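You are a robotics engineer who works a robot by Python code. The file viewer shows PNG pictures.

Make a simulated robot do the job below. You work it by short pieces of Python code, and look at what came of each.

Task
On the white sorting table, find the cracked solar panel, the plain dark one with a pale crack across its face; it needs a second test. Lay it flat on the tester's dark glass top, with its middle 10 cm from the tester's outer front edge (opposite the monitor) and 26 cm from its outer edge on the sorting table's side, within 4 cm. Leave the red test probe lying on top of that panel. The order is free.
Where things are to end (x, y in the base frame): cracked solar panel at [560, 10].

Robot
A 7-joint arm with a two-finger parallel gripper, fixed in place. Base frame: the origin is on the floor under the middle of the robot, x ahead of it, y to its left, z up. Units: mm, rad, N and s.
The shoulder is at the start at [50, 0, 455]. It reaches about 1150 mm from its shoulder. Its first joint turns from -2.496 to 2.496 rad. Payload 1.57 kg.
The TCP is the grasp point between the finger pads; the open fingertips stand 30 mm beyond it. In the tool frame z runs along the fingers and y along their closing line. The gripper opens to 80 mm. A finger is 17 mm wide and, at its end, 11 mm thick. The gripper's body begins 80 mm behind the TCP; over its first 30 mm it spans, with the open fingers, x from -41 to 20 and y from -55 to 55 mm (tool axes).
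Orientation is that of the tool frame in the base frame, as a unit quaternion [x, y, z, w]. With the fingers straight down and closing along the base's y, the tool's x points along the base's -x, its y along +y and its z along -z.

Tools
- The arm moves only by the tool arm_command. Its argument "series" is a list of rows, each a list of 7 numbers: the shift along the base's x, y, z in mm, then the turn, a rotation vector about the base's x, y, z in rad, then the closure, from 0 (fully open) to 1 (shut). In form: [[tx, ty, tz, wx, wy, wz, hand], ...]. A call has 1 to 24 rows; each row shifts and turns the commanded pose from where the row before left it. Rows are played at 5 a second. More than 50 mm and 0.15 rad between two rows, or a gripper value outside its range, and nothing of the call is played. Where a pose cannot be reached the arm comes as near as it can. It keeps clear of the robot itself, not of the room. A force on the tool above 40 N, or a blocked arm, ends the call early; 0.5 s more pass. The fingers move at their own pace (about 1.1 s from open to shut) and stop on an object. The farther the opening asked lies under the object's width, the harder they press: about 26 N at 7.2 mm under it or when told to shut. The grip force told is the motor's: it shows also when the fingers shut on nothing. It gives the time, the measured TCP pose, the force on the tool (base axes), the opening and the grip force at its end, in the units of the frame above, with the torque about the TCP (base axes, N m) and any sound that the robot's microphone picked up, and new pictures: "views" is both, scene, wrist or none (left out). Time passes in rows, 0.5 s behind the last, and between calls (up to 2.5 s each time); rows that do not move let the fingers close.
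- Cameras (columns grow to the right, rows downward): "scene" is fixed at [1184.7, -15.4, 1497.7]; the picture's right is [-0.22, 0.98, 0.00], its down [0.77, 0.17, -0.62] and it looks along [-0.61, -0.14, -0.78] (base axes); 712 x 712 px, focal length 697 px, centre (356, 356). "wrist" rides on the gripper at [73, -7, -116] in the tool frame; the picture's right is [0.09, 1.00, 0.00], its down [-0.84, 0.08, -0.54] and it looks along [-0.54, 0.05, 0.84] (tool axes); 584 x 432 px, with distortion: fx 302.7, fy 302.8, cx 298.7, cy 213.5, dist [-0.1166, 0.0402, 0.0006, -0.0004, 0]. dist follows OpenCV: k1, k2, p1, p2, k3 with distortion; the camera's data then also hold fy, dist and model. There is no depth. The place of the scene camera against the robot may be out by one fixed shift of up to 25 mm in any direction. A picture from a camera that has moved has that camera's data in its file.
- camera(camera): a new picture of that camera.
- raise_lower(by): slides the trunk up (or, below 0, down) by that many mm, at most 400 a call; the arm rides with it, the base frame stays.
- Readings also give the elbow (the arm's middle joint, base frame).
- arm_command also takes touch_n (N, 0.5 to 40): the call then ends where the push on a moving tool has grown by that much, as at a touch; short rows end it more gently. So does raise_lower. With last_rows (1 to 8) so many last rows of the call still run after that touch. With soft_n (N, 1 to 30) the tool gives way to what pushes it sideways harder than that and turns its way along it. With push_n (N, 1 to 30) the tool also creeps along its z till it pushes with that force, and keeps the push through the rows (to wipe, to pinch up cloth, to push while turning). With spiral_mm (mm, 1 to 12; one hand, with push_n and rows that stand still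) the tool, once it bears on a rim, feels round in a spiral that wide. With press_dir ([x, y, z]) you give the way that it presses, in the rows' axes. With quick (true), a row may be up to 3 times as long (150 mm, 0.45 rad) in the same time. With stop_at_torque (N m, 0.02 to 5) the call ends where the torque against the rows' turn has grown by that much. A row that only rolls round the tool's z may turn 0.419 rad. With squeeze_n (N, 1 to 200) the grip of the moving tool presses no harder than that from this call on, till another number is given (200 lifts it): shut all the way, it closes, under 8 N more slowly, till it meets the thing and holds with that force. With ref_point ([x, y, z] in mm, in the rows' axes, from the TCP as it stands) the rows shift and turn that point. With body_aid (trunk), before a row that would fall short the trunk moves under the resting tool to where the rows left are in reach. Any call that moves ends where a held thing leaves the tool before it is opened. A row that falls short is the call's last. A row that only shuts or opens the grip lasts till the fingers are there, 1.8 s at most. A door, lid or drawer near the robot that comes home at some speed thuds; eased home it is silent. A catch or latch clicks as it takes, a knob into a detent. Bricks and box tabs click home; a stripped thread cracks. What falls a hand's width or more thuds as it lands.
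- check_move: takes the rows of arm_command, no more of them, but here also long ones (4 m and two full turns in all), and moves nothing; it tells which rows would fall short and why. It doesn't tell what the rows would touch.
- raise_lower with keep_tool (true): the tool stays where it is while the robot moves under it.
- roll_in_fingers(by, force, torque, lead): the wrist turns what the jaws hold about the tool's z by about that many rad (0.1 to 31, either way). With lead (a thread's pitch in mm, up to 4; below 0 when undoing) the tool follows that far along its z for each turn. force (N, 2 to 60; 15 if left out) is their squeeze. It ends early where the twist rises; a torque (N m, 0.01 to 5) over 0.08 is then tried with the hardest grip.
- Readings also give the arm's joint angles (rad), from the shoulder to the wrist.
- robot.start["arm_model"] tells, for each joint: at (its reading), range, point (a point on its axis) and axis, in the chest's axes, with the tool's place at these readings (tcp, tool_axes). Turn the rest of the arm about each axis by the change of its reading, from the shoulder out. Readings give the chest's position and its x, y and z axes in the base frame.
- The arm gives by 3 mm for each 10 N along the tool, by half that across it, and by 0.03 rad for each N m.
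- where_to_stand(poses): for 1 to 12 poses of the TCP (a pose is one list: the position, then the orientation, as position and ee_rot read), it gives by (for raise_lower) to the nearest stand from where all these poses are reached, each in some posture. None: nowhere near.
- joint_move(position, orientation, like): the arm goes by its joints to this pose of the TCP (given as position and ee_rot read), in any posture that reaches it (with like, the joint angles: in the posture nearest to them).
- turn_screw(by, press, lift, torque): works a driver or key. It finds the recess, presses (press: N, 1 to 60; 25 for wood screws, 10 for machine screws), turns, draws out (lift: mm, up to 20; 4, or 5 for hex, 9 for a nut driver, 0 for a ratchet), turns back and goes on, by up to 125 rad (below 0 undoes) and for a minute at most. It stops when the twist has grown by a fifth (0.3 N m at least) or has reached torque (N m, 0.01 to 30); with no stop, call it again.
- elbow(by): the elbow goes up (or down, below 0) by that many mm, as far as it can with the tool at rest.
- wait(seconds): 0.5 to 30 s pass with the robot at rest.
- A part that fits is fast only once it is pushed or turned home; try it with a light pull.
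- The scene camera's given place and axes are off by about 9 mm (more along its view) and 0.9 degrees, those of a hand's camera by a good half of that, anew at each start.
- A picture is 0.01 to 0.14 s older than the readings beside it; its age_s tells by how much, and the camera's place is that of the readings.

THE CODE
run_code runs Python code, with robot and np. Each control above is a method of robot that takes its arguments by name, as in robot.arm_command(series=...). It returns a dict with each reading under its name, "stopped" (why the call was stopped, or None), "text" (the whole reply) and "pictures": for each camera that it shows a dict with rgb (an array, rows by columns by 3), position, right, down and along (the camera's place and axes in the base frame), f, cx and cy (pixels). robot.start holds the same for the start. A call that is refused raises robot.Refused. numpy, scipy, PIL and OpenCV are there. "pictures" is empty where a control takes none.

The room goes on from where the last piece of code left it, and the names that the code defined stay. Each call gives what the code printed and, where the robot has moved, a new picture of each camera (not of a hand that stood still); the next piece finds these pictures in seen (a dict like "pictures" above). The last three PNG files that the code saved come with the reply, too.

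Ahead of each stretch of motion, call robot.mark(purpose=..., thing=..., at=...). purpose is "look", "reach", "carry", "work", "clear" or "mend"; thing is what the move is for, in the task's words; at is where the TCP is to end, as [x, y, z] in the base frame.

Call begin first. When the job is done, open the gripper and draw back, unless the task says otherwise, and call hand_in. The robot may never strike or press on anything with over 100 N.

Request:
begin()

```text
The code runs in /workdir/runs/start0.
t: 0.0
position: [385.5, -88.0, 737.7]
ee_rot: [0.0, 1.0, 0.0, -0.001]
force: [-0.7, 0.0, 0.2]
ft_torque: [-0.01, -0.02, 0.0]
gripper_width: 80.4
finger_force: 0.0
joint angles: [0.291, -0.028, -0.024, 0.412, 0.049, 0.527, -0.295]
elbow: [162.6, -20.3, 1050.6]
trunk travel left (down, up): [-175.0, 35.0]
chest position: [-0.4, 0.4, 538.6]
chest axes: [[1.0, 0.0, -0.0004], [0.0, 1.0, -0.0007], [0.0004, 0.0007, 1.0]]
at 0 s; pictures: scene, wrist
```

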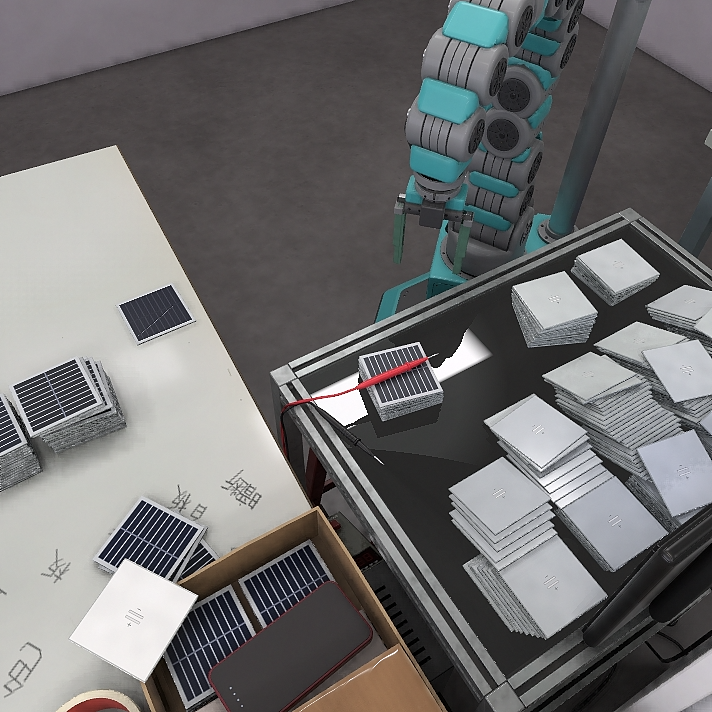

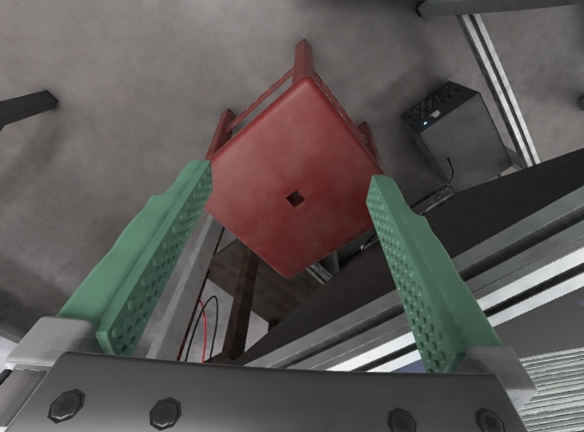

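```python
import numpy as np, cv2
from PIL import Image
print(robot.start.keys())
for k,v in robot.start.items():
    if k!='pictures': print(k, v)
for k,p in robot.start['pictures'].items():
    print(k,{a:(b if a!='rgb' else b.shape) for a,b in p.items()})
S0=robot.start['pictures']['scene']
def crop(p,x0,y0,x1,y1,s,name):
    im=Image.fromarray(p['rgb'] if isinstance(p,dict) else p).crop((x0,y0,x1,y1)).resize((int((x1-x0)*s),int((y1-y0)*s)),Image.BICUBIC); im.save(name)
crop(S0,100,260,220,360,8,'a.png')
crop(S0,260,300,520,480,4,'b.png')
crop(S0,0,0,712,712,2,'c.png')
```

```text
dict_keys(['stopped', 'text', 't', 'position', 'ee_rot', 'force', 'ft_torque', 'gripper_width', 'finger_force', 'joint angles', 'elbow', 'trunk travel left (down, up)', 'chest position', 'chest axes', 'pictures', 'arm_model'])
stopped None
text t: 0.0
position: [385.5, -88.0, 737.7]
ee_rot: [0.0, 1.0, 0.0, -0.001]
force: [-0.7, 0.0, 0.2]
ft_torque: [-0.01, -0.02, 0.0]
gripper_width: 80.4
finger_force: 0.0
joint angles: [0.291, -0.028, -0.024, 0.412, 0.049, 0.527, -0.295]
elbow: [162.6, -20.3, 1050.6]
trunk travel left (down, up): [-175.0, 35.0]
chest position: [-0.4, 0.4, 538.6]
chest axes: [[1.0, 0.0, -0.0004], [0.0, 1.0, -0.0007], [0.0004, 0.0007, 1.0]]
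t 0.0
position [385.5, -88.0, 737.7]
ee_rot [0.0, 1.0, 0.0, -0.001]
force [-0.7, 0.0, 0.2]
ft_torque [-0.01, -0.02, 0.0]
gripper_width 80.4
finger_force 0.0
joint angles [0.291, -0.028, -0.024, 0.412, 0.049, 0.527, -0.295]
elbow [162.6, -20.3, 1050.6]
trunk travel left (down, up) [-175.0, 35.0]
chest position [-0.4, 0.4, 538.6]
chest axes [[1.0, 0.0, -0.0004], [0.0, 1.0, -0.0007], [0.0004, 0.0007, 1.0]]
arm_model {'at': [0.29112, -0.02862, -0.02496, 0.41207, 0.04974, 0.52639, -0.29531], 'range': [[-2.46091, 2.46091], [-0.41888, 0.64577], [-0.62832, 0.62832], [-0.29671, 0.64577], [-2.86234, 2.86234], [-0.68068, 0.68068], [-3.00197, 3.00197]], 'point': [[49.8, -0.3, -84.7], [43.8, 1.3, 144.1], [32.4, 6.5, 287.5], [160.8, -21.3, 509.7], [229.7, -42.2, 510.4], [384.6, -89.2, 413.1], [384.6, -89.2, 353.1]], 'axis': [[0.0004, 0.0007, -1.0], [0.8611, 2.8737, 0.0024], [1.9087, -0.5721, 0.1723], [1.1633, 3.8221, -0.1955], [0.9568, -0.2907, 0.0088], [0.8722, 2.8704, 0.0023], [0.0006, 0.0006, -1.0]], 'slides': [False, False, False, False, False, False, False], 'tcp': [384.7, -89.1, 198.1], 'tool_axes': [[-1.0, -0.0002, -0.0006], [-0.0002, 1.0, 0.0006], [0.0006, 0.0006, -1.0]]}
scene {'position': array([1184.7,  -15.4, 1497.7]), 'right': array([-0.2195,  0.9756,  0.    ]), 'down': array([ 0.765 ,  0.1721, -0.6206]), 'along': array([-0.6055, -0.1362, -0.7841]), 'f': 696.6, 'cx': 356.0, 'cy': 356.0, 'age_s': 0.02, 'rgb': (712, 712, 3)}
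wrist {'position': array([312.4, -95.9, 853.3]), 'right': array([-0.0931,  0.9956, -0.    ]), 'down': array([0.8372, 0.0783, 0.5412]), 'along': array([ 0.5389,  0.0503, -0.8409]), 'f': 302.7, 'cx': 298.7, 'cy': 213.5, 'fy': 302.8, 'dist': array([-0.1166,  0.0402,  0.0006, -0.0004,  0.    ]), 'model': 'radial', 'age_s': 0.027, 'rgb': (432, 584, 3)}
at 0 s; pictures: a.png, b.png, c.png
```

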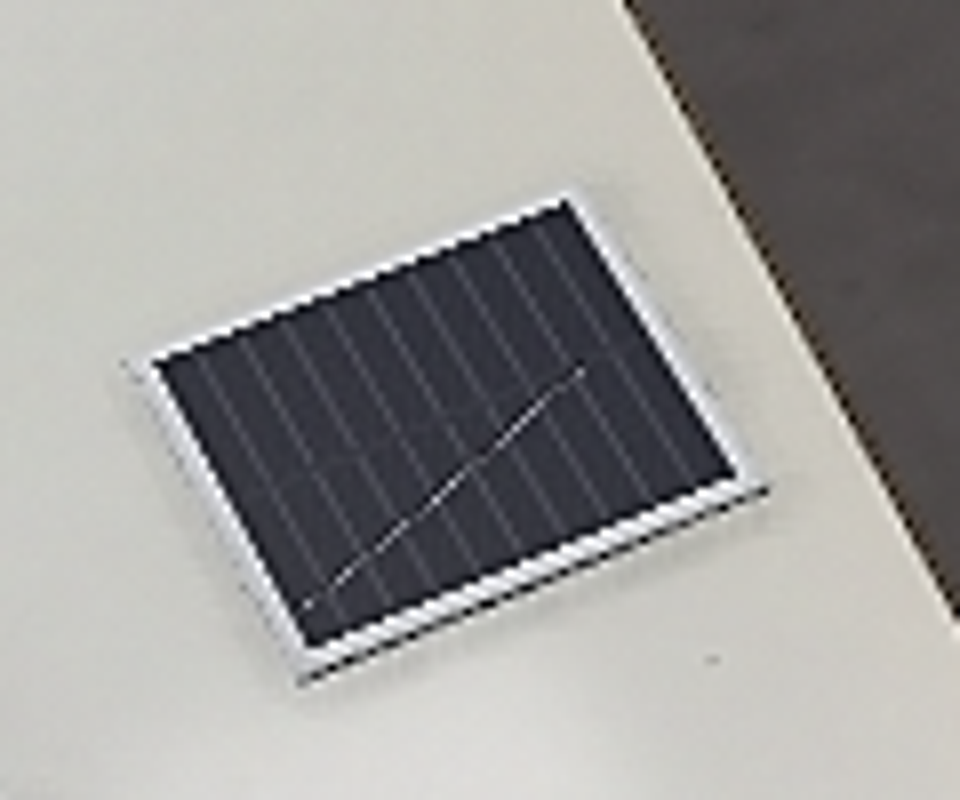

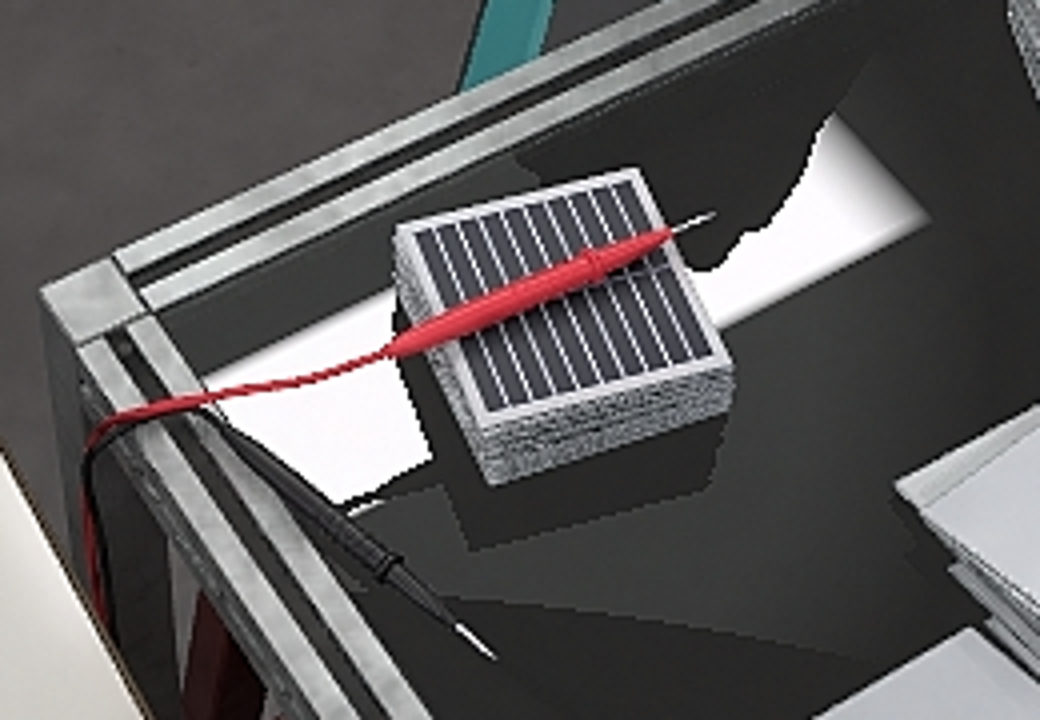

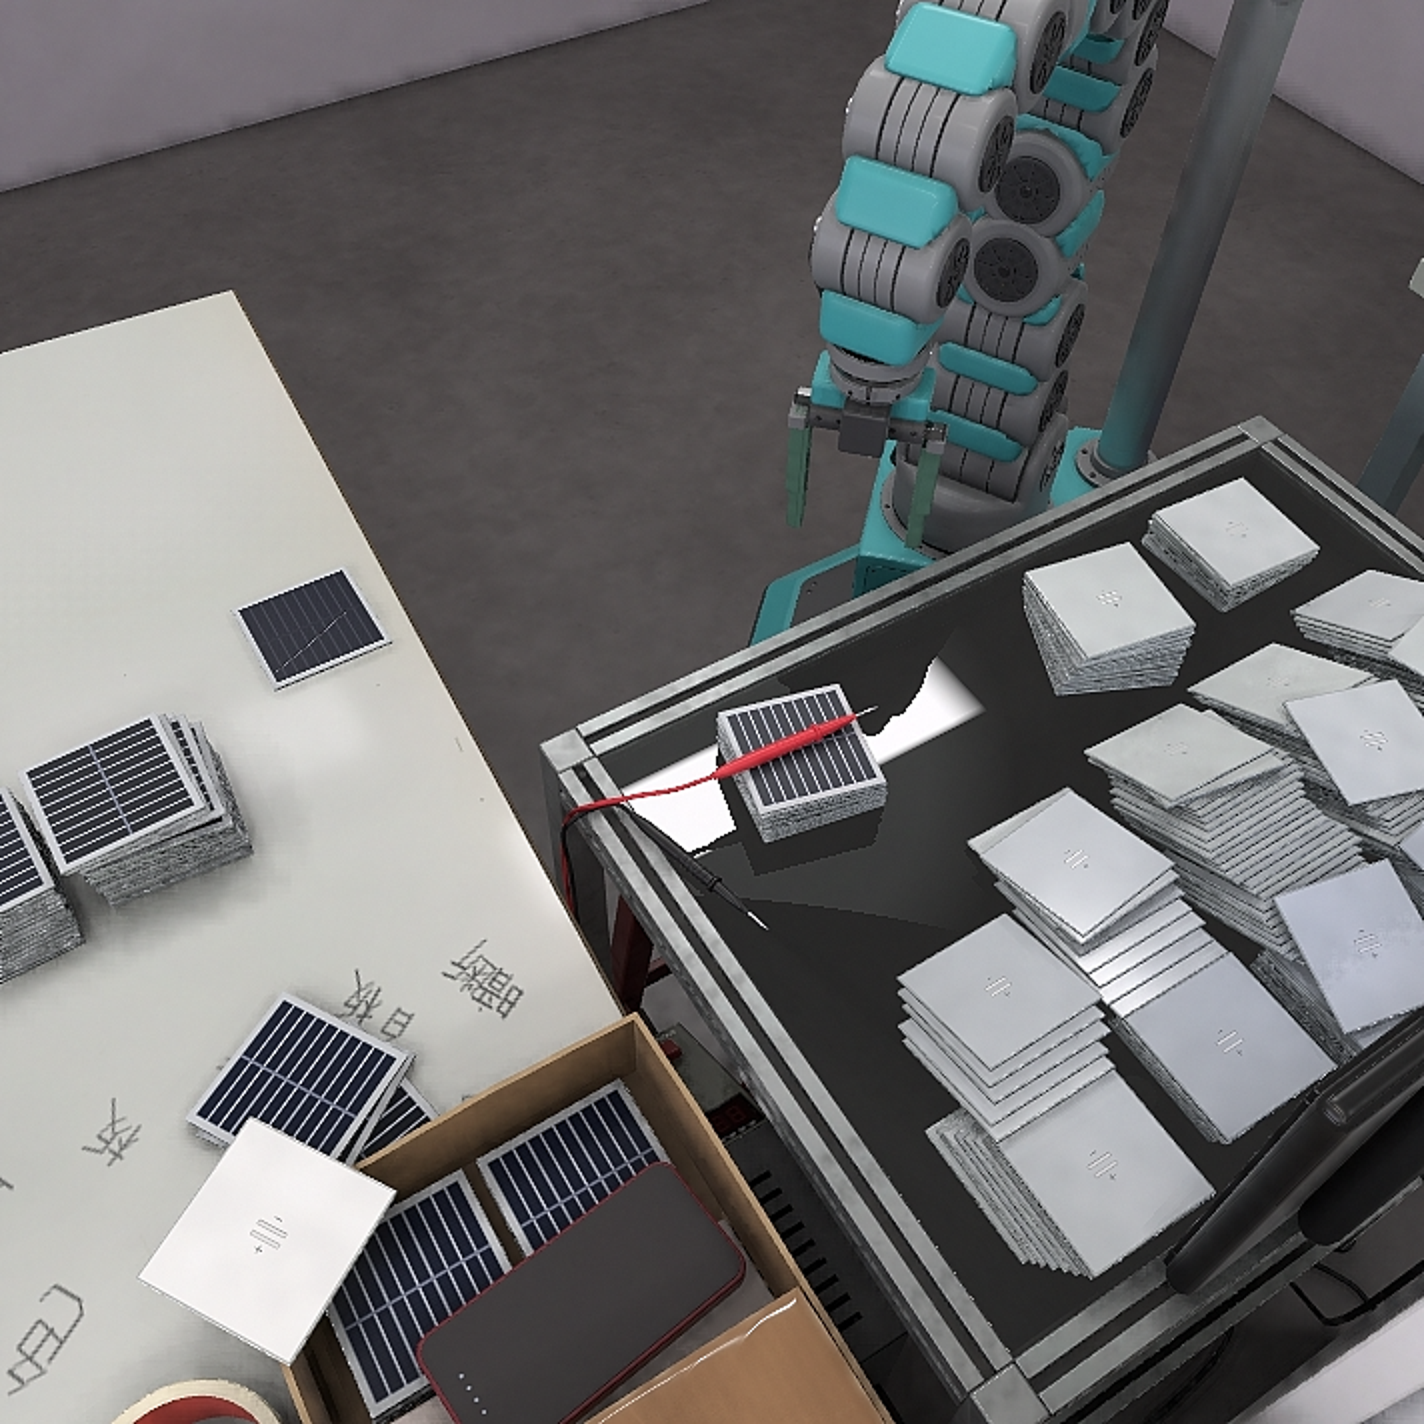

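```python
def ray(p,u,v):
    if 'dist' in p:
        K=np.array([[p['f'],0,p['cx']],[0,p['fy'],p['cy']],[0,0,1]])
        x,y=cv2.undistortPointsIter(np.array([[[u,v]]],float),K,np.array(p['dist']),None,None,(3,100,1e-9))[0,0]
    else:
        x,y=(u-p['cx'])/p['f'],(v-p['cy'])/p['f']
    d=np.array(p['along'])+x*np.array(p['right'])+y*np.array(p['down'])
    return np.array(p['position'],float),d/np.linalg.norm(d)
def hit(p,u,v,z):
    o,d=ray(p,u,v); return o+d*(z-o[2])/d[2]
def proj(p,P):
    q=np.array(P,float)-p['position']
    c=np.array([q@p['right'],q@p['down'],q@p['along']])
    if 'dist' in p:
        K=np.array([[p['f'],0,p['cx']],[0,p['fy'],p['cy']],[0,0,1]])
        return cv2.projectPoints(c[None],np.zeros(3),np.zeros(3),K,np.array(p['dist']))[0][0,0]
    return np.array([p['cx']+p['f']*c[0]/c[2],p['cy']+p['f']*c[1]/c[2]])
np.set_printoptions(precision=1,suppress=True,linewidth=150)
W0=robot.start['pictures']['wrist']
pts={'tFL':(270.3,372.5),'tFR':(629,207.5),'tBL':(505,712),'p1':(117,305),'p2':(171.5,283.7),'p3':(196,320.5),'p4':(137.5,344.3),'tabC':(116.5,145),'tabE':(312,505),'st1':(359,356),'st2':(419.5,342),'st3':(443.5,389),'st4':(380.5,406),'prT':(438.5,353.5),'prE':(357,388)}
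for z in (550,600,650,700,750):
    print(z)
    H={k:hit(S0,*v,z) for k,v in pts.items()}
    print({k:tuple(np.round(v[:2]).astype(int).tolist()) for k,v in H.items()})
    a=H['tFR']-H['tFL'];a/=np.linalg.norm(a);b=H['tBL']-H['tFL'];b/=np.linalg.norm(b)
    print(' target',H['tFL']+260*a+100*b, np.degrees(np.arccos(a@b)),'panel',np.linalg.norm(H['p1']-H['p2']),np.linalg.norm(H['p2']-H['p3']),np.linalg.norm(H['p3']-H['p4']),np.linalg.norm(H['p4']-H['p1']))
print(proj(S0,[385.5,-88-45,707.7]),proj(S0,[385.5,-88+45,707.7]))
crop(W0,0,0,584,432,2.5,'a.png')
crop(S0,370,150,500,300,7,'b.png')
```

```text
550
{'tFL': (520, -315), 'tFR': (-58, 289), 'tBL': (960, 123), 'p1': (433, -636), 'p2': (359, -559), 'p3': (437, -480), 'p4': (512, -561), 'tabC': (-26, -848), 'tabE': (742, -182), 'st1': (452, -175), 'st2': (398, -78), 'st3': (489, -22), 'st4': (546, -118), 'prT': (416, -41), 'prE': (519, -163)}
 target [411.  -56.2 550. ] 88.91101032216773 panel 106.43591102892692 109.9335463103533 110.03259846310979 109.01697945309508
600
{'tFL': (555, -299), 'tFR': (8, 273), 'tBL': (972, 115), 'p1': (472, -603), 'p2': (403, -530), 'p3': (476, -456), 'p4': (547, -532), 'tabC': (38, -804), 'tabE': (766, -173), 'st1': (490, -167), 'st2': (439, -74), 'st3': (526, -21), 'st4': (580, -112), 'prT': (457, -40), 'prE': (554, -156)}
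 target [446.1 -40.4 600. ] 88.91101032216773 panel 100.82042558897078 104.13352803925711 104.22735426858048 103.26531861880704
650
{'tFL': (590, -283), 'tFR': (73, 257), 'tBL': (983, 108), 'p1': (512, -570), 'p2': (446, -501), 'p3': (515, -431), 'p4': (583, -503), 'tabC': (101, -760), 'tabE': (789, -164), 'st1': (529, -158), 'st2': (481, -71), 'st3': (563, -21), 'st4': (614, -107), 'prT': (497, -38), 'prE': (589, -148)}
 target [481.2 -24.6 650. ] 88.91101032216771 panel 95.20494014901477 98.3335097681613 98.42211007405108 97.51365778451914
700
{'tFL': (625, -267), 'tFR': (139, 241), 'tBL': (995, 101), 'p1': (552, -538), 'p2': (490, -473), 'p3': (555, -407), 'p4': (618, -474), 'tabC': (165, -716), 'tabE': (812, -155), 'st1': (568, -150), 'st2': (522, -68), 'st3': (599, -21), 'st4': (647, -102), 'prT': (538, -37), 'prE': (624, -140)}
 target [516.2  -8.9 700. ] 88.91101032216771 panel 89.58945470905876 92.53349149706521 92.61686587952167 91.76199695023107
750
{'tFL': (660, -251), 'tFR': (204, 225), 'tBL': (1007, 94), 'p1': (591, -505), 'p2': (534, -444), 'p3': (594, -382), 'p4': (654, -446), 'tabC': (229, -672), 'tabE': (836, -147), 'st1': (606, -141), 'st2': (564, -65), 'st3': (636, -20), 'st4': (681, -96), 'prT': (578, -36), 'prE': (660, -132)}
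 target [551.3   6.9 750. ] 88.91101032216773 panel 83.97396926910272 86.73347322596929 86.81162168499232 86.01033611594298
[393.8 268. ] [449.4 276.8]
at 0 s; pictures: a.png, b.png
```

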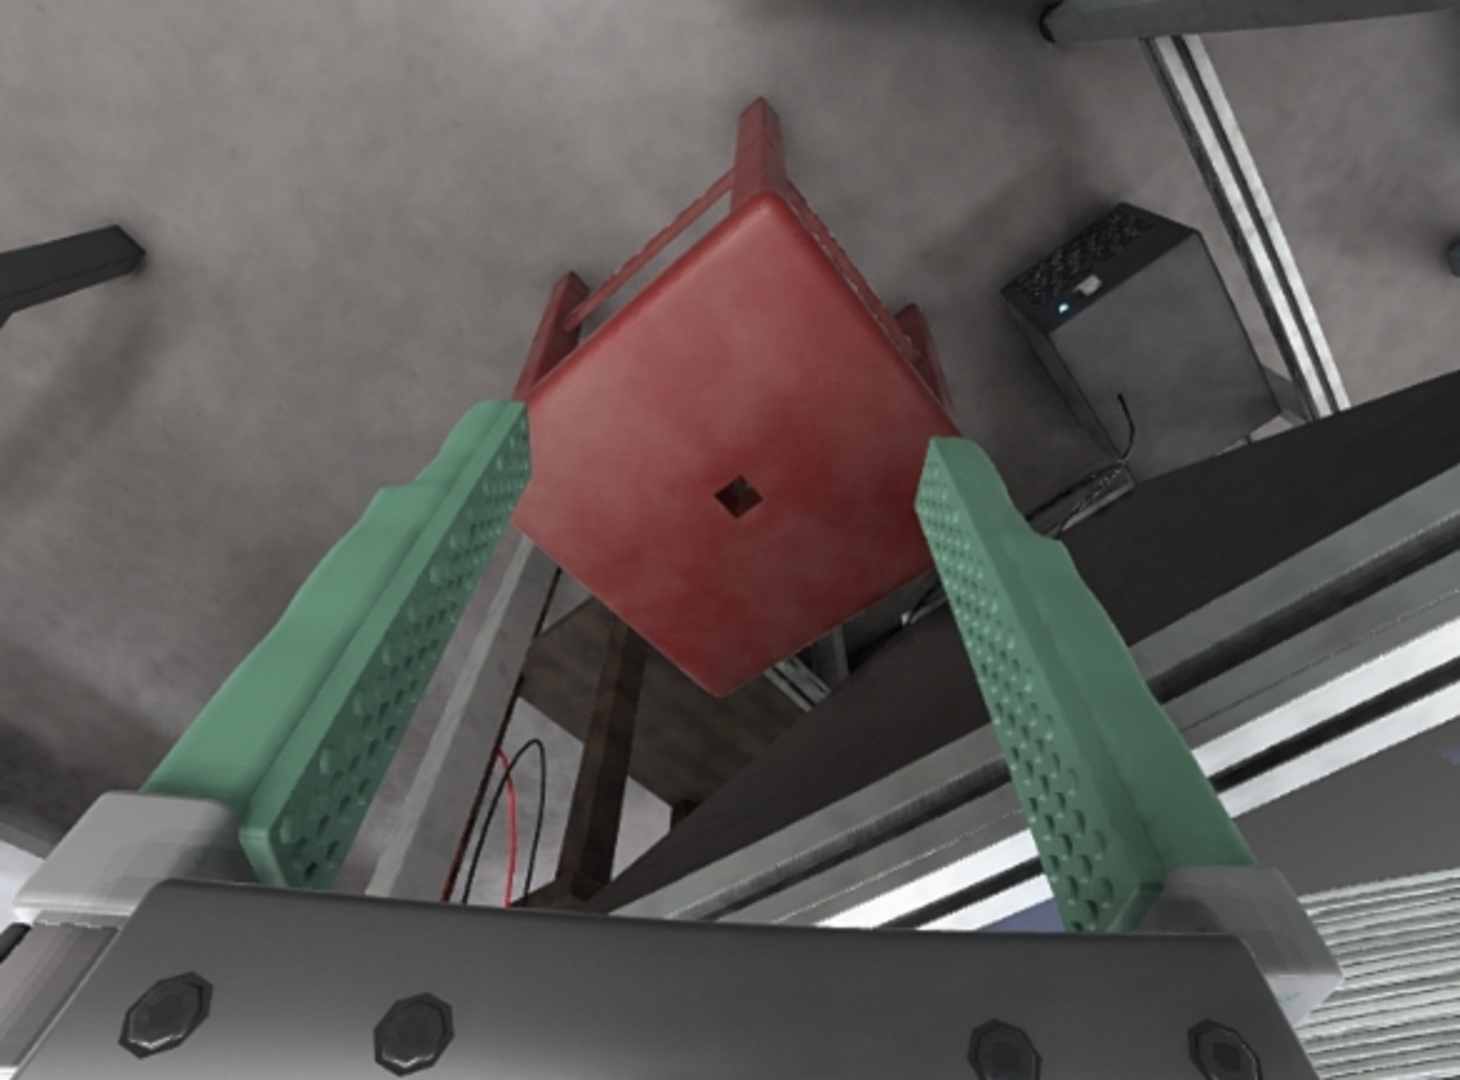

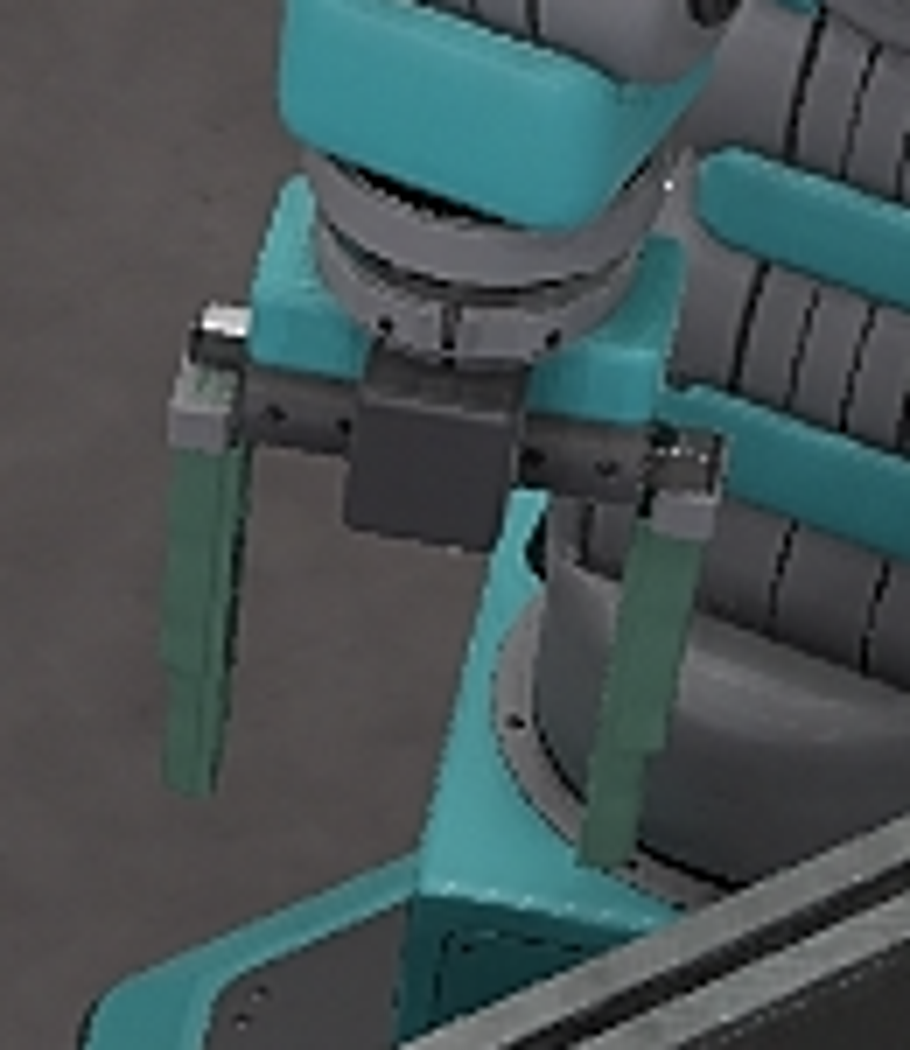

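```python
crop(W0,300,220,584,432,5,'a.png')
crop(S0,340,325,470,435,9,'b.png')
crop(S0,490,190,712,380,5,'c.png')
for z in (740,750,760,770,780,790):
    A=hit(W0,825/2.5,925/2.5,z);B=hit(W0,1460/2.5,620/2.5,z)
    a=hit(S0,270.3-5,372.5+3.7,z);b=hit(S0,629-5,207.5+3.7,z)
    t=(b-a)/np.linalg.norm(b-a);n=np.array([t[1],-t[0],0])
    print(z,A,B,(A-a)@n,(B-a)@n,a,t*100,(np.array([560,10,z])-a)@t,(np.array([560,10,z])-a)@n)
```

```text
740 [512.3 -55.2 740. ] [392.4  62.1 740. ] 33.785648368885816 28.08610272689205 [ 660.7 -259.3  740. ] [-69.1  72.3   0. ] 264.27515418062796 113.30613829603904
750 [494.7 -58.8 750. ] [385.3  48.1 750. ] 11.322936422846558 6.126439822511593 [ 667.6 -256.1  750. ] [-69.1  72.3   0. ] 266.72579339407446 106.08173905140883
760 [477.1 -62.4 760. ] [378.3  34.2 760. ] -11.139775523192654 -15.833223081868892 [ 674.5 -252.9  760. ] [-69.1  72.3   0. ] 269.17643260752095 98.85733980677864
770 [459.4 -66.  770. ] [371.2  20.2 770. ] -33.60248746923187 -37.79288598624928 [ 681.4 -249.7  770. ] [-69.1  72.3  -0. ] 271.62707182096756 91.6329405621485
780 [441.8 -69.6 780. ] [364.1   6.3 780. ] -56.06519941527105 -59.75254889062975 [ 688.3 -246.5  780. ] [-69.1  72.3   0. ] 274.07771103441405 84.40854131751834
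790 [424.1 -73.2 790. ] [357.1  -7.7 790. ] -78.5279113613103 -81.71221179501026 [ 695.2 -243.2  790. ] [-69.1  72.3   0. ] 276.52835024786054 77.18414207288808
at 0 s; pictures: a.png, b.png, c.png
```

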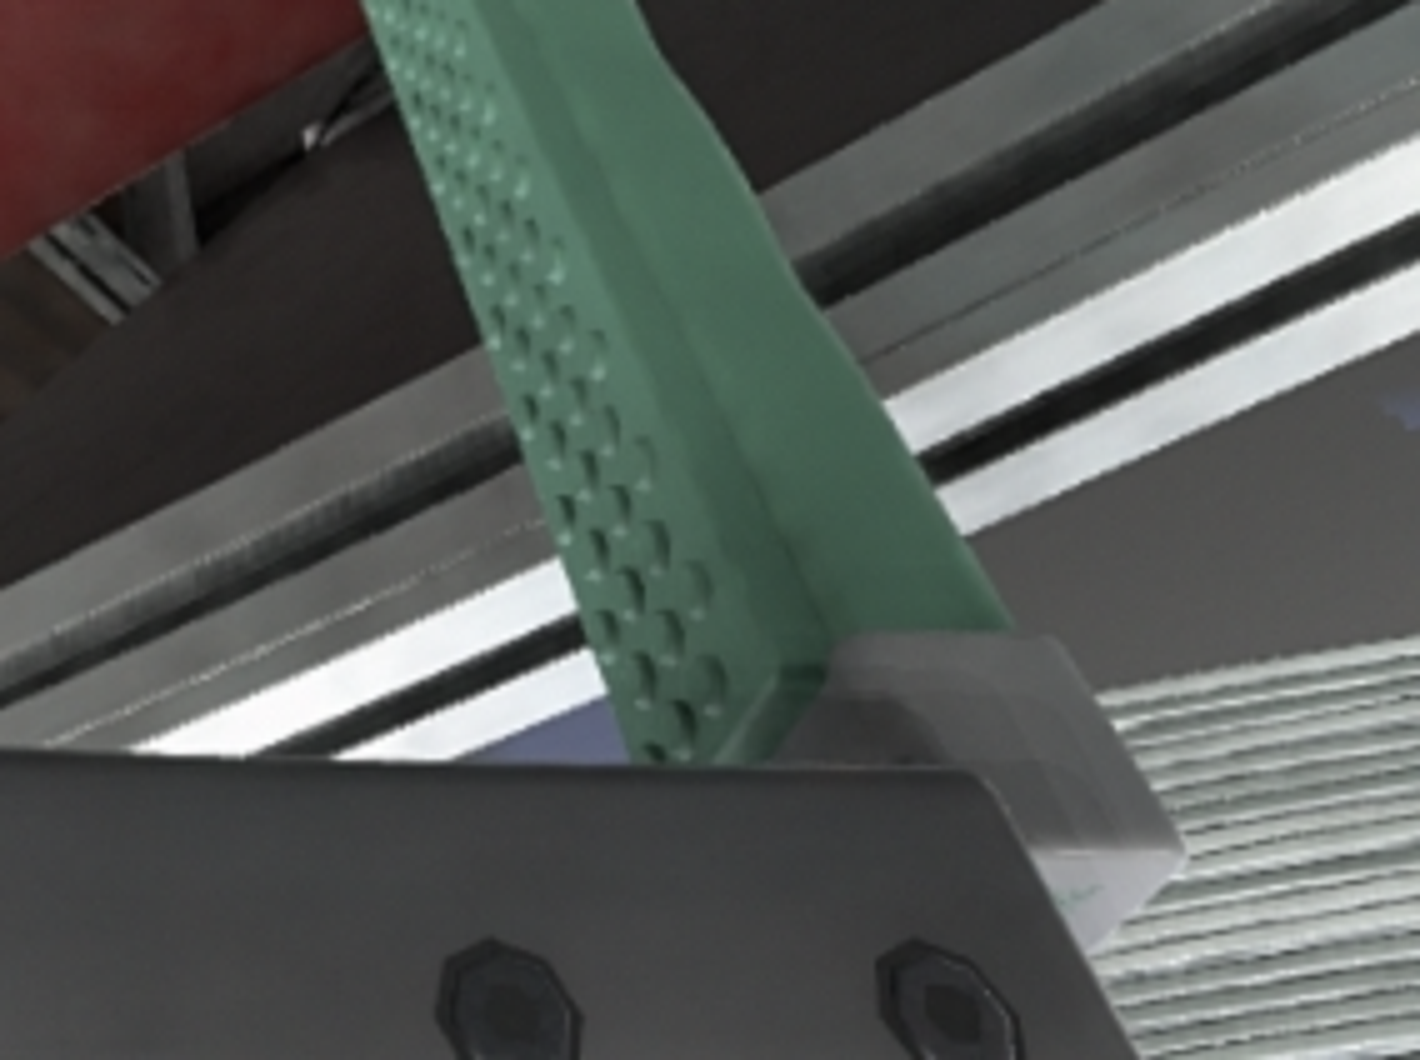

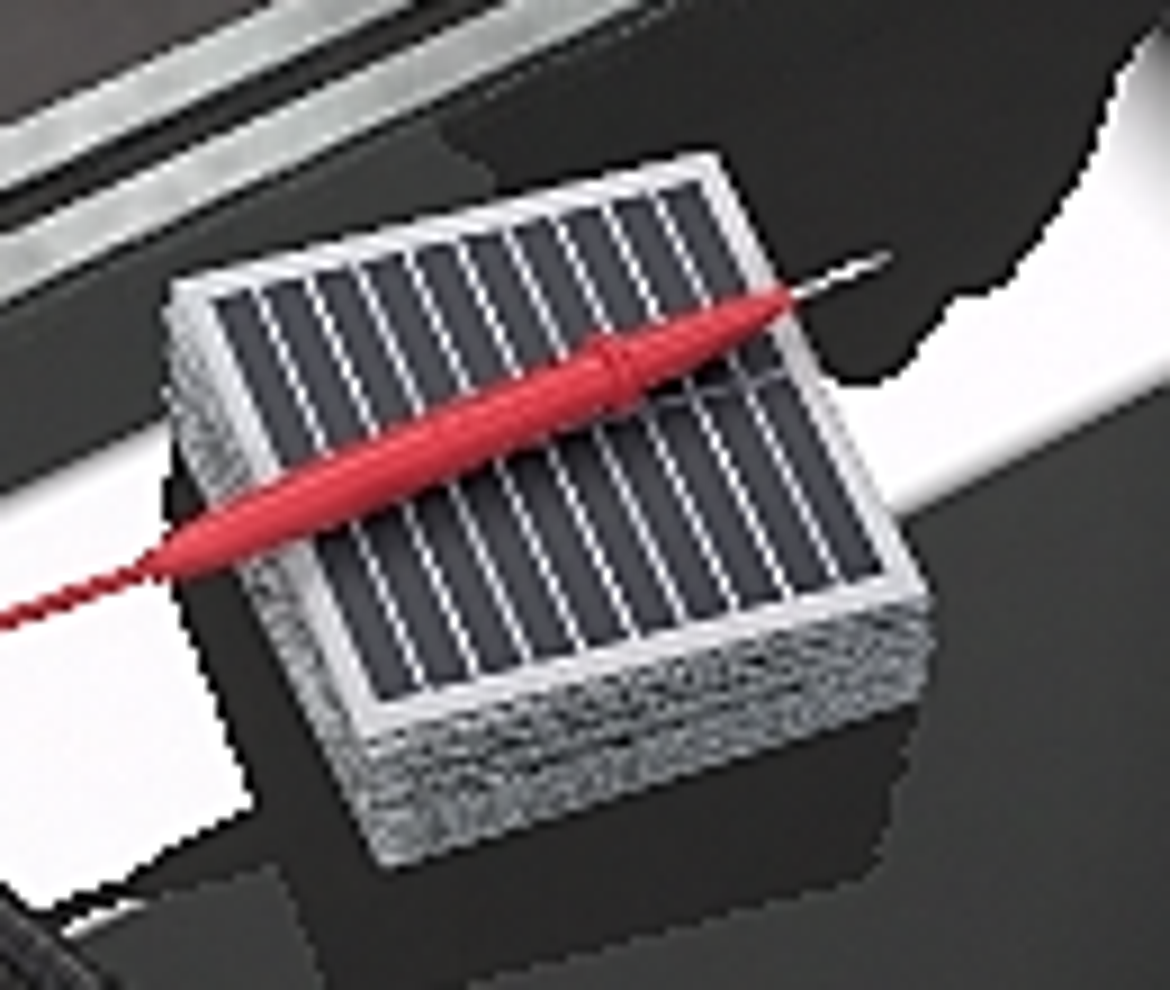

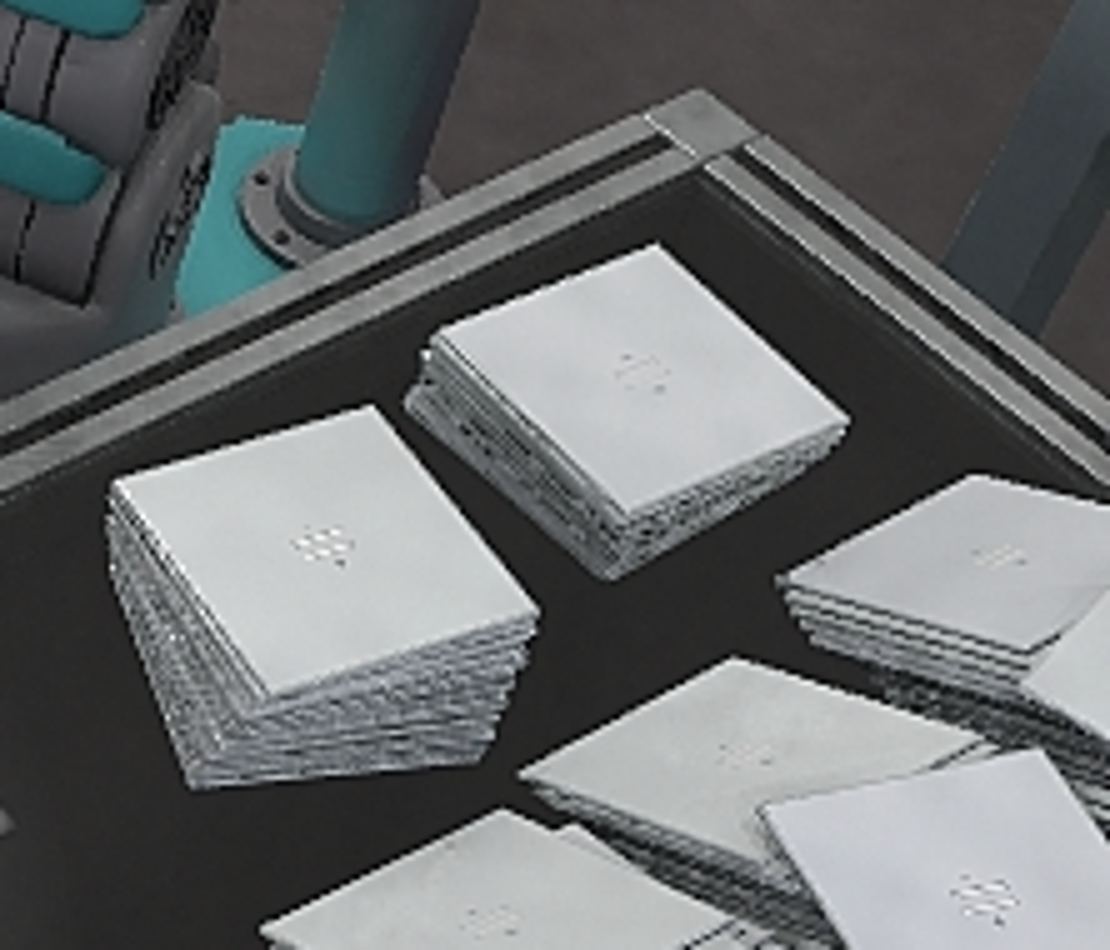

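```python
from scipy.spatial.transform import Rotation as Rot, Slerp
def ori(bear,pitch,roll=0):
    # bearing of approach, pitch down (deg); roll 0: camera on the lower/robot side, closing line level
    b,p=np.radians([bear,pitch])
    z=np.array([np.cos(b)*np.cos(p),np.sin(b)*np.cos(p),-np.sin(p)])
    y=np.array([-np.sin(b),np.cos(b),0]); x=np.cross(y,z)
    return Rot.from_matrix(np.c_[x,y,z])*Rot.from_rotvec([0,0,np.radians(roll)])
print(ori(0,90).as_quat())
def pose(P,R): return [float(v) for v in P]+[float(v) for v in R.as_quat()]
def sh(u,v,z): return hit(S0,u-5,v+3.7,z)
for z in (740,750,760,780):
    c=[sh(*pts[k],z) for k in ('p1','p2','p3','p4')]
    a,b=sh(*pts['tabC'],z),sh(*pts['tabE'],z); e=(b-a)/np.linalg.norm(b-a); n=np.array([-e[1],e[0],0])
    print(z,np.mean(c,0),[round(float((q-a)@n),1) for q in c],np.degrees(np.arctan2(-n[1],-n[0])))
st=[(340+170/9,325+281/9),(340+716/9,325+152/9),(340+932/9,325+594/9),(340+365/9,325+733/9)]
for z in (780,790,800):
    c=[sh(*q,z) for q in st]; print(z,np.mean(c,0),[round(float(np.linalg.norm(c[i]-c[i-1])),1) for i in range(4)],c[3])
print(sh(340+395/9,325+868/9,750))
def dirv(b,p=0): return ori(b,p).as_matrix()[:,2]
C=np.array([600,-450,750.])
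tests={'push':(C+50*dirv(-49)+[0,0,30],ori(-49,90)),
'pinch+':(C-110*dirv(-49),ori(-49,3,90)),'pinch-':(C-110*dirv(-49),ori(-49,3,-90)),
'pre+':(C-160*dirv(-49),ori(-49,3,90)),
'place+':(np.array([560,10,785])-55*dirv(44),ori(44,20,90)),'place-':(np.array([560,10,785])-55*dirv(44),ori(44,20,-90)),
'probe':([640,-85,822],ori(40,90,90))}
for k,(P,R) in tests.items():
    print(k,robot.where_to_stand(poses=[pose(P,R)])['text'])
```

```text
[0. 1. 0. 0.]
740 [ 593.7 -454.1  740. ] [-111.3, -26.9, -20.0, -107.3] -48.80460226554324
750 [ 601.5 -448.3  750. ] [-109.8, -26.5, -19.7, -105.9] -48.80460226554326
760 [ 609.3 -442.5  760. ] [-108.3, -26.2, -19.5, -104.5] -48.804602265543245
780 [ 624.9 -430.9  780. ] [-105.4, -25.4, -18.9, -101.6] -48.80460226554325
780 [652.6 -83.  780. ] [83.4, 84.2, 83.9, 83.1] [708.6 -97.7 780. ]
790 [660.  -82.1 790. ] [82.2, 83.0, 82.7, 81.9] [715.2 -96.5 790. ]
800 [667.4 -81.1 800. ] [81.1, 81.8, 81.6, 80.7] [721.8 -95.4 800. ]
[710.1 -92.4 750. ]
push by: None
pinch+ by: 0.0
pinch- by: 0.0
pre+ by: -100.0
place+ by: 0.0
place- by: 0.0
probe by: None
at 0 s; pictures: scene, wrist
```

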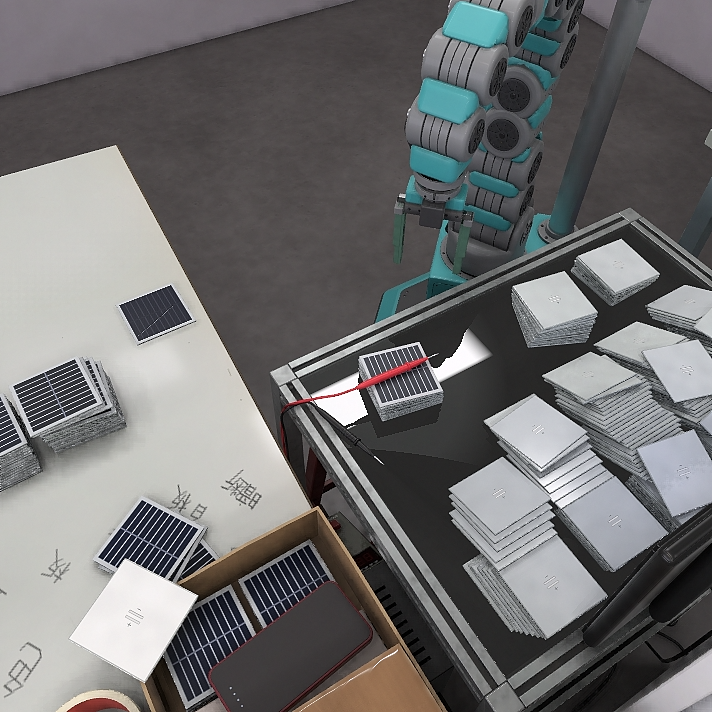

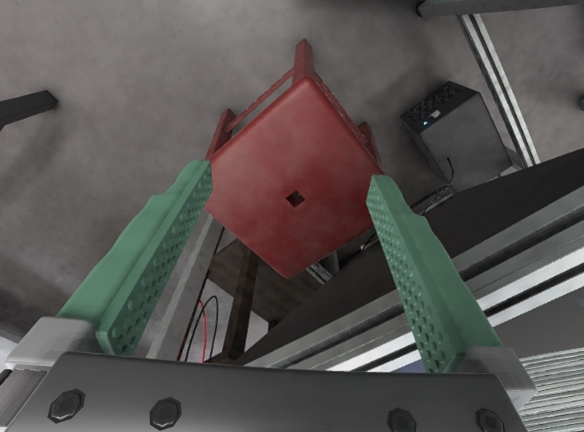

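```python
def ws(*ps):
    r=robot.where_to_stand(poses=[pose(P,R) for P,R in ps]); return r.get('by')
for pit in (30,40,45,50,55,60,70):
    tip=C+45*dirv(-49); tip2=C+20*dirv(-49)
    print('push',pit,[ws((t-30*dirv(-49,pit)+[0,0,h],ori(-49,pit,0))) for t in (tip,tip2) for h in (0,50)])
for pit in (40,50,55,60,65,70,75,80):
    tip=np.array([655,-85,790.])
    print('probe',pit,[ws((tip-30*dirv(b,pit)+[0,0,h],ori(b,pit,r))) for b,r in ((-50,0),(-10,45),(40,90)) for h in (0,40)])
```

```text
push 30 [0.0, 0.0, 0.0, 0.0]
push 40 [0.0, 0.0, 0.0, 0.0]
push 45 [0.0, 0.0, 0.0, 0.0]
push 50 [0.0, 0.0, 0.0, 0.0]
push 55 [0.0, 0.0, 0.0, 0.0]
push 60 [0.0, 0.0, 0.0, 0.0]
push 70 [None, None, 0.0, None]
probe 40 [0.0, 0.0, 0.0, 0.0, 0.0, 0.0]
probe 50 [0.0, 0.0, 0.0, 0.0, 0.0, 0.0]
probe 55 [0.0, 0.0, 0.0, 0.0, 0.0, 0.0]
probe 60 [0.0, 0.0, 0.0, 0.0, 0.0, 0.0]
probe 65 [0.0, 0.0, 0.0, 0.0, 0.0, 0.0]
probe 70 [0.0, 0.0, 0.0, 0.0, 0.0, None]
probe 75 [0.0, None, 0.0, None, 0.0, None]
probe 80 [None, None, 0.0, None, None, None]
at 0 s; pictures: scene, wrist
```

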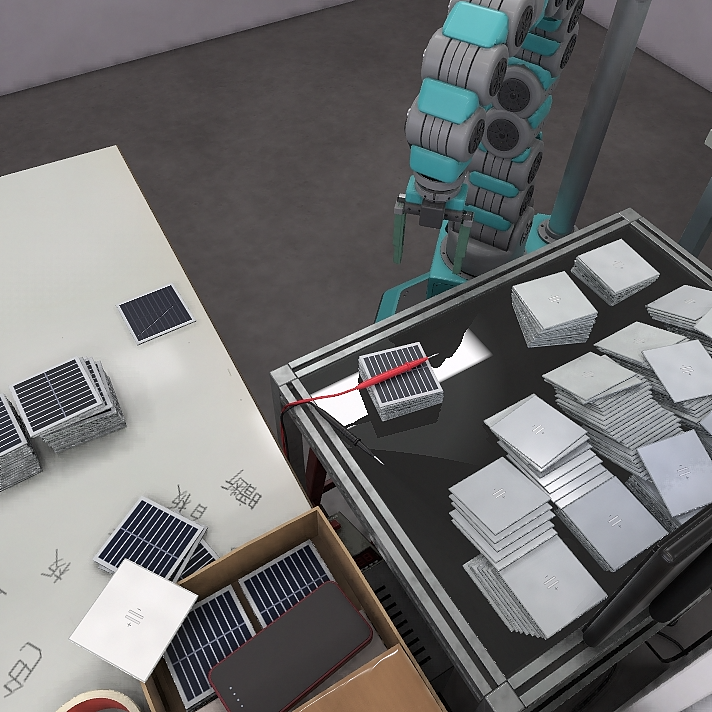

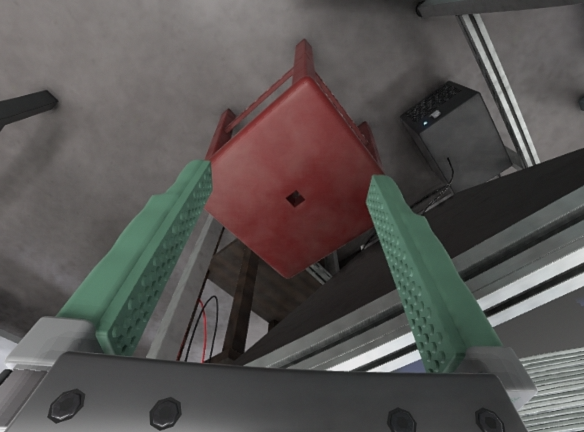

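```python
from scipy.interpolate import CubicSpline, PchipInterpolator
from scipy.spatial.transform import RotationSpline
from scipy.optimize import least_squares
def fk(q,chest=538.6):
    P=np.array([49.5,0,chest]); R=Rot.from_rotvec([0,0,-q[0]]); L=[P.copy()]
    def go(d):
        nonlocal P; P=P+R.apply([0,0,d]); L.append(P.copy())
    for i in range(3): R=R*Rot.from_rotvec([0,q[1],0]); go(72)
    for i in range(2): R=R*Rot.from_rotvec([q[2],0,0]); go(72)
    for i in range(4): R=R*Rot.from_rotvec([0,q[3],0]); go(72)
    R=R*Rot.from_rotvec([0,0,q[4]]); go(63)
    for i in range(3): R=R*Rot.from_rotvec([0,q[5],0]); go(72 if i<2 else 60)
    R=R*Rot.from_rotvec([0,0,q[6]]); go(155)
    return P,R,np.array(L)
q0=np.array(robot.start['arm_model']['at'])
P,R,L=fk(q0); print(P,R.as_quat()*1000)
last=robot.start
def cur(): return np.array(last['position'],float),Rot.from_quat(last['ee_rot'])
def plan(way,g0,vmax=38,wmax=0.12,start=None,ease=True,n=None):
    P0,R0=start or cur()
    Ps=np.array([P0]+[np.array(w[0],float) for w in way]); Rs=Rot.concatenate([R0]+[w[1] for w in way]); gs=[g0]+[w[2] for w in way]
    seg=[max(np.linalg.norm(Ps[i+1]-Ps[i])/vmax,(Rs[i+1]*Rs[i].inv()).magnitude()/wmax,1e-2) for i in range(len(way))]
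    T=np.r_[0,np.cumsum(seg)]
    fp=PchipInterpolator(T,Ps) if len(way)>1 else (lambda t:Ps[0]+(Ps[1]-Ps[0])*t/T[-1])
    fr=Slerp(T,Rs)
    N=n or int(np.ceil(T[-1]))+(2 if ease else 0)
    w=np.ones(N)
    if ease and N>=5: w[0]=w[-1]=0.35; w[1]=w[-2]=0.75
    ts=np.minimum(np.r_[0,np.cumsum(w)]/w.sum()*T[-1],T[-1])
    rows=[]
    for a,b in zip(ts[:-1],ts[1:]):
        rows.append([float(v) for v in np.r_[fp(b)-fp(a),(fr(b)*fr(a).inv()).as_rotvec(),np.clip(np.interp(b,T,gs),0,1)]])
    r=np.array(rows); print('rows',N,'max step',np.linalg.norm(r[:,:3],axis=1).max().round(1),np.linalg.norm(r[:,3:6],axis=1).max().round(3))
    return rows
def run(rows,**k):
    global last
    k.setdefault('views','both')
    last=robot.arm_command(series=rows,**k); print(last['text']); return last
def tipP(t,R): return np.array(t,float)-30*R.as_matrix()[:,2]
Rp=ori(-49,55)
tipA=np.array([601,-448,860.])-35*dirv(-49)
rows=plan([([425,-215,825],ori(-24,73),0.2),(tipP(tipA,Rp),Rp,0.44)],0)
print(tipP(tipA,Rp))
print(robot.check_move(series=rows)['text'])
```

```text
[384.5 -88.5 736.5] [  -0.2 1000.    -0.     0. ]
rows 13 max step 38.7 0.116
[ 566.7 -408.6  884.6]
every row is in reach
at 0 s; pictures: scene, wrist
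```

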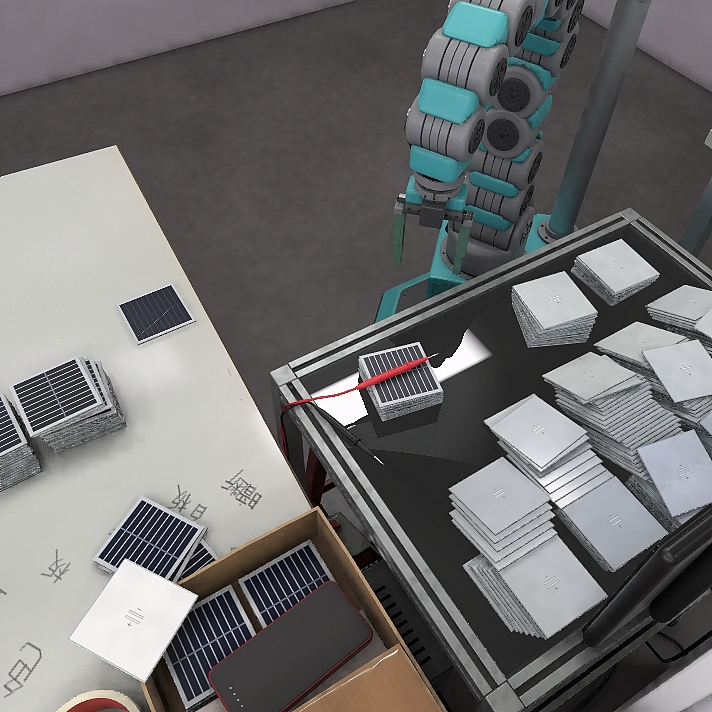

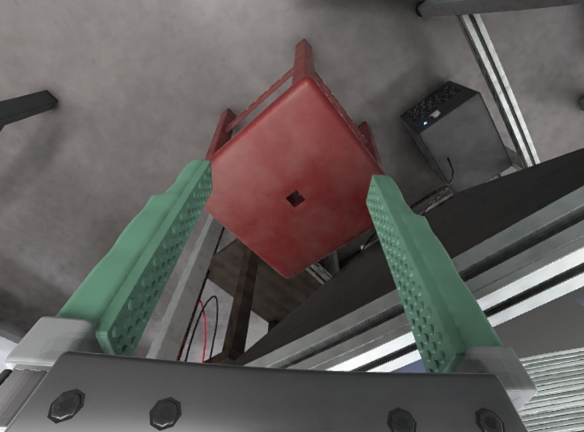

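```python
tipA=np.array([608,-443,848.])-45*dirv(-49)
rows=plan([([425,-215,820],ori(-24,73),0.2),(tipP(tipA,Rp),Rp,0.44)],0)
robot.mark(purpose='reach',thing='cracked solar panel',at=[630,-470,790])
r1=run(rows)
W1=r1['pictures']['wrist'];S1=r1['pictures']['scene']
crop(W1,0,0,584,432,2.5,'a.png')
print(fk(np.array(r1['joint angles']),r1['chest position'][2])[0])
```

```text
rows 13 max step 37.9 0.112
t: 4.0
position: [567.9, -396.9, 874.5]
ee_rot: [0.394, 0.869, -0.124, 0.274]
force: [-0.2, -0.5, 0.4]
ft_torque: [0.01, 0.03, -0.03]
gripper_width: 44.9
finger_force: 0.0
joint angles: [0.681, 0.145, -0.049, 0.169, -0.049, 0.476, 0.23]
elbow: [280.0, -150.2, 1026.6]
joints allow a turn about the tool's z of: [2.793, -3.142]
trunk travel left (down, up): [-175.0, 35.0]
chest position: [1.2, -0.3, 539.3]
chest axes: [[1.0, 0.0, -0.0014], [0.0, 1.0, 0.0004], [0.0014, -0.0004, 1.0]]
[ 565.2 -395.3  876.4]
at 4 s; pictures: scene, wrist, a.png
```

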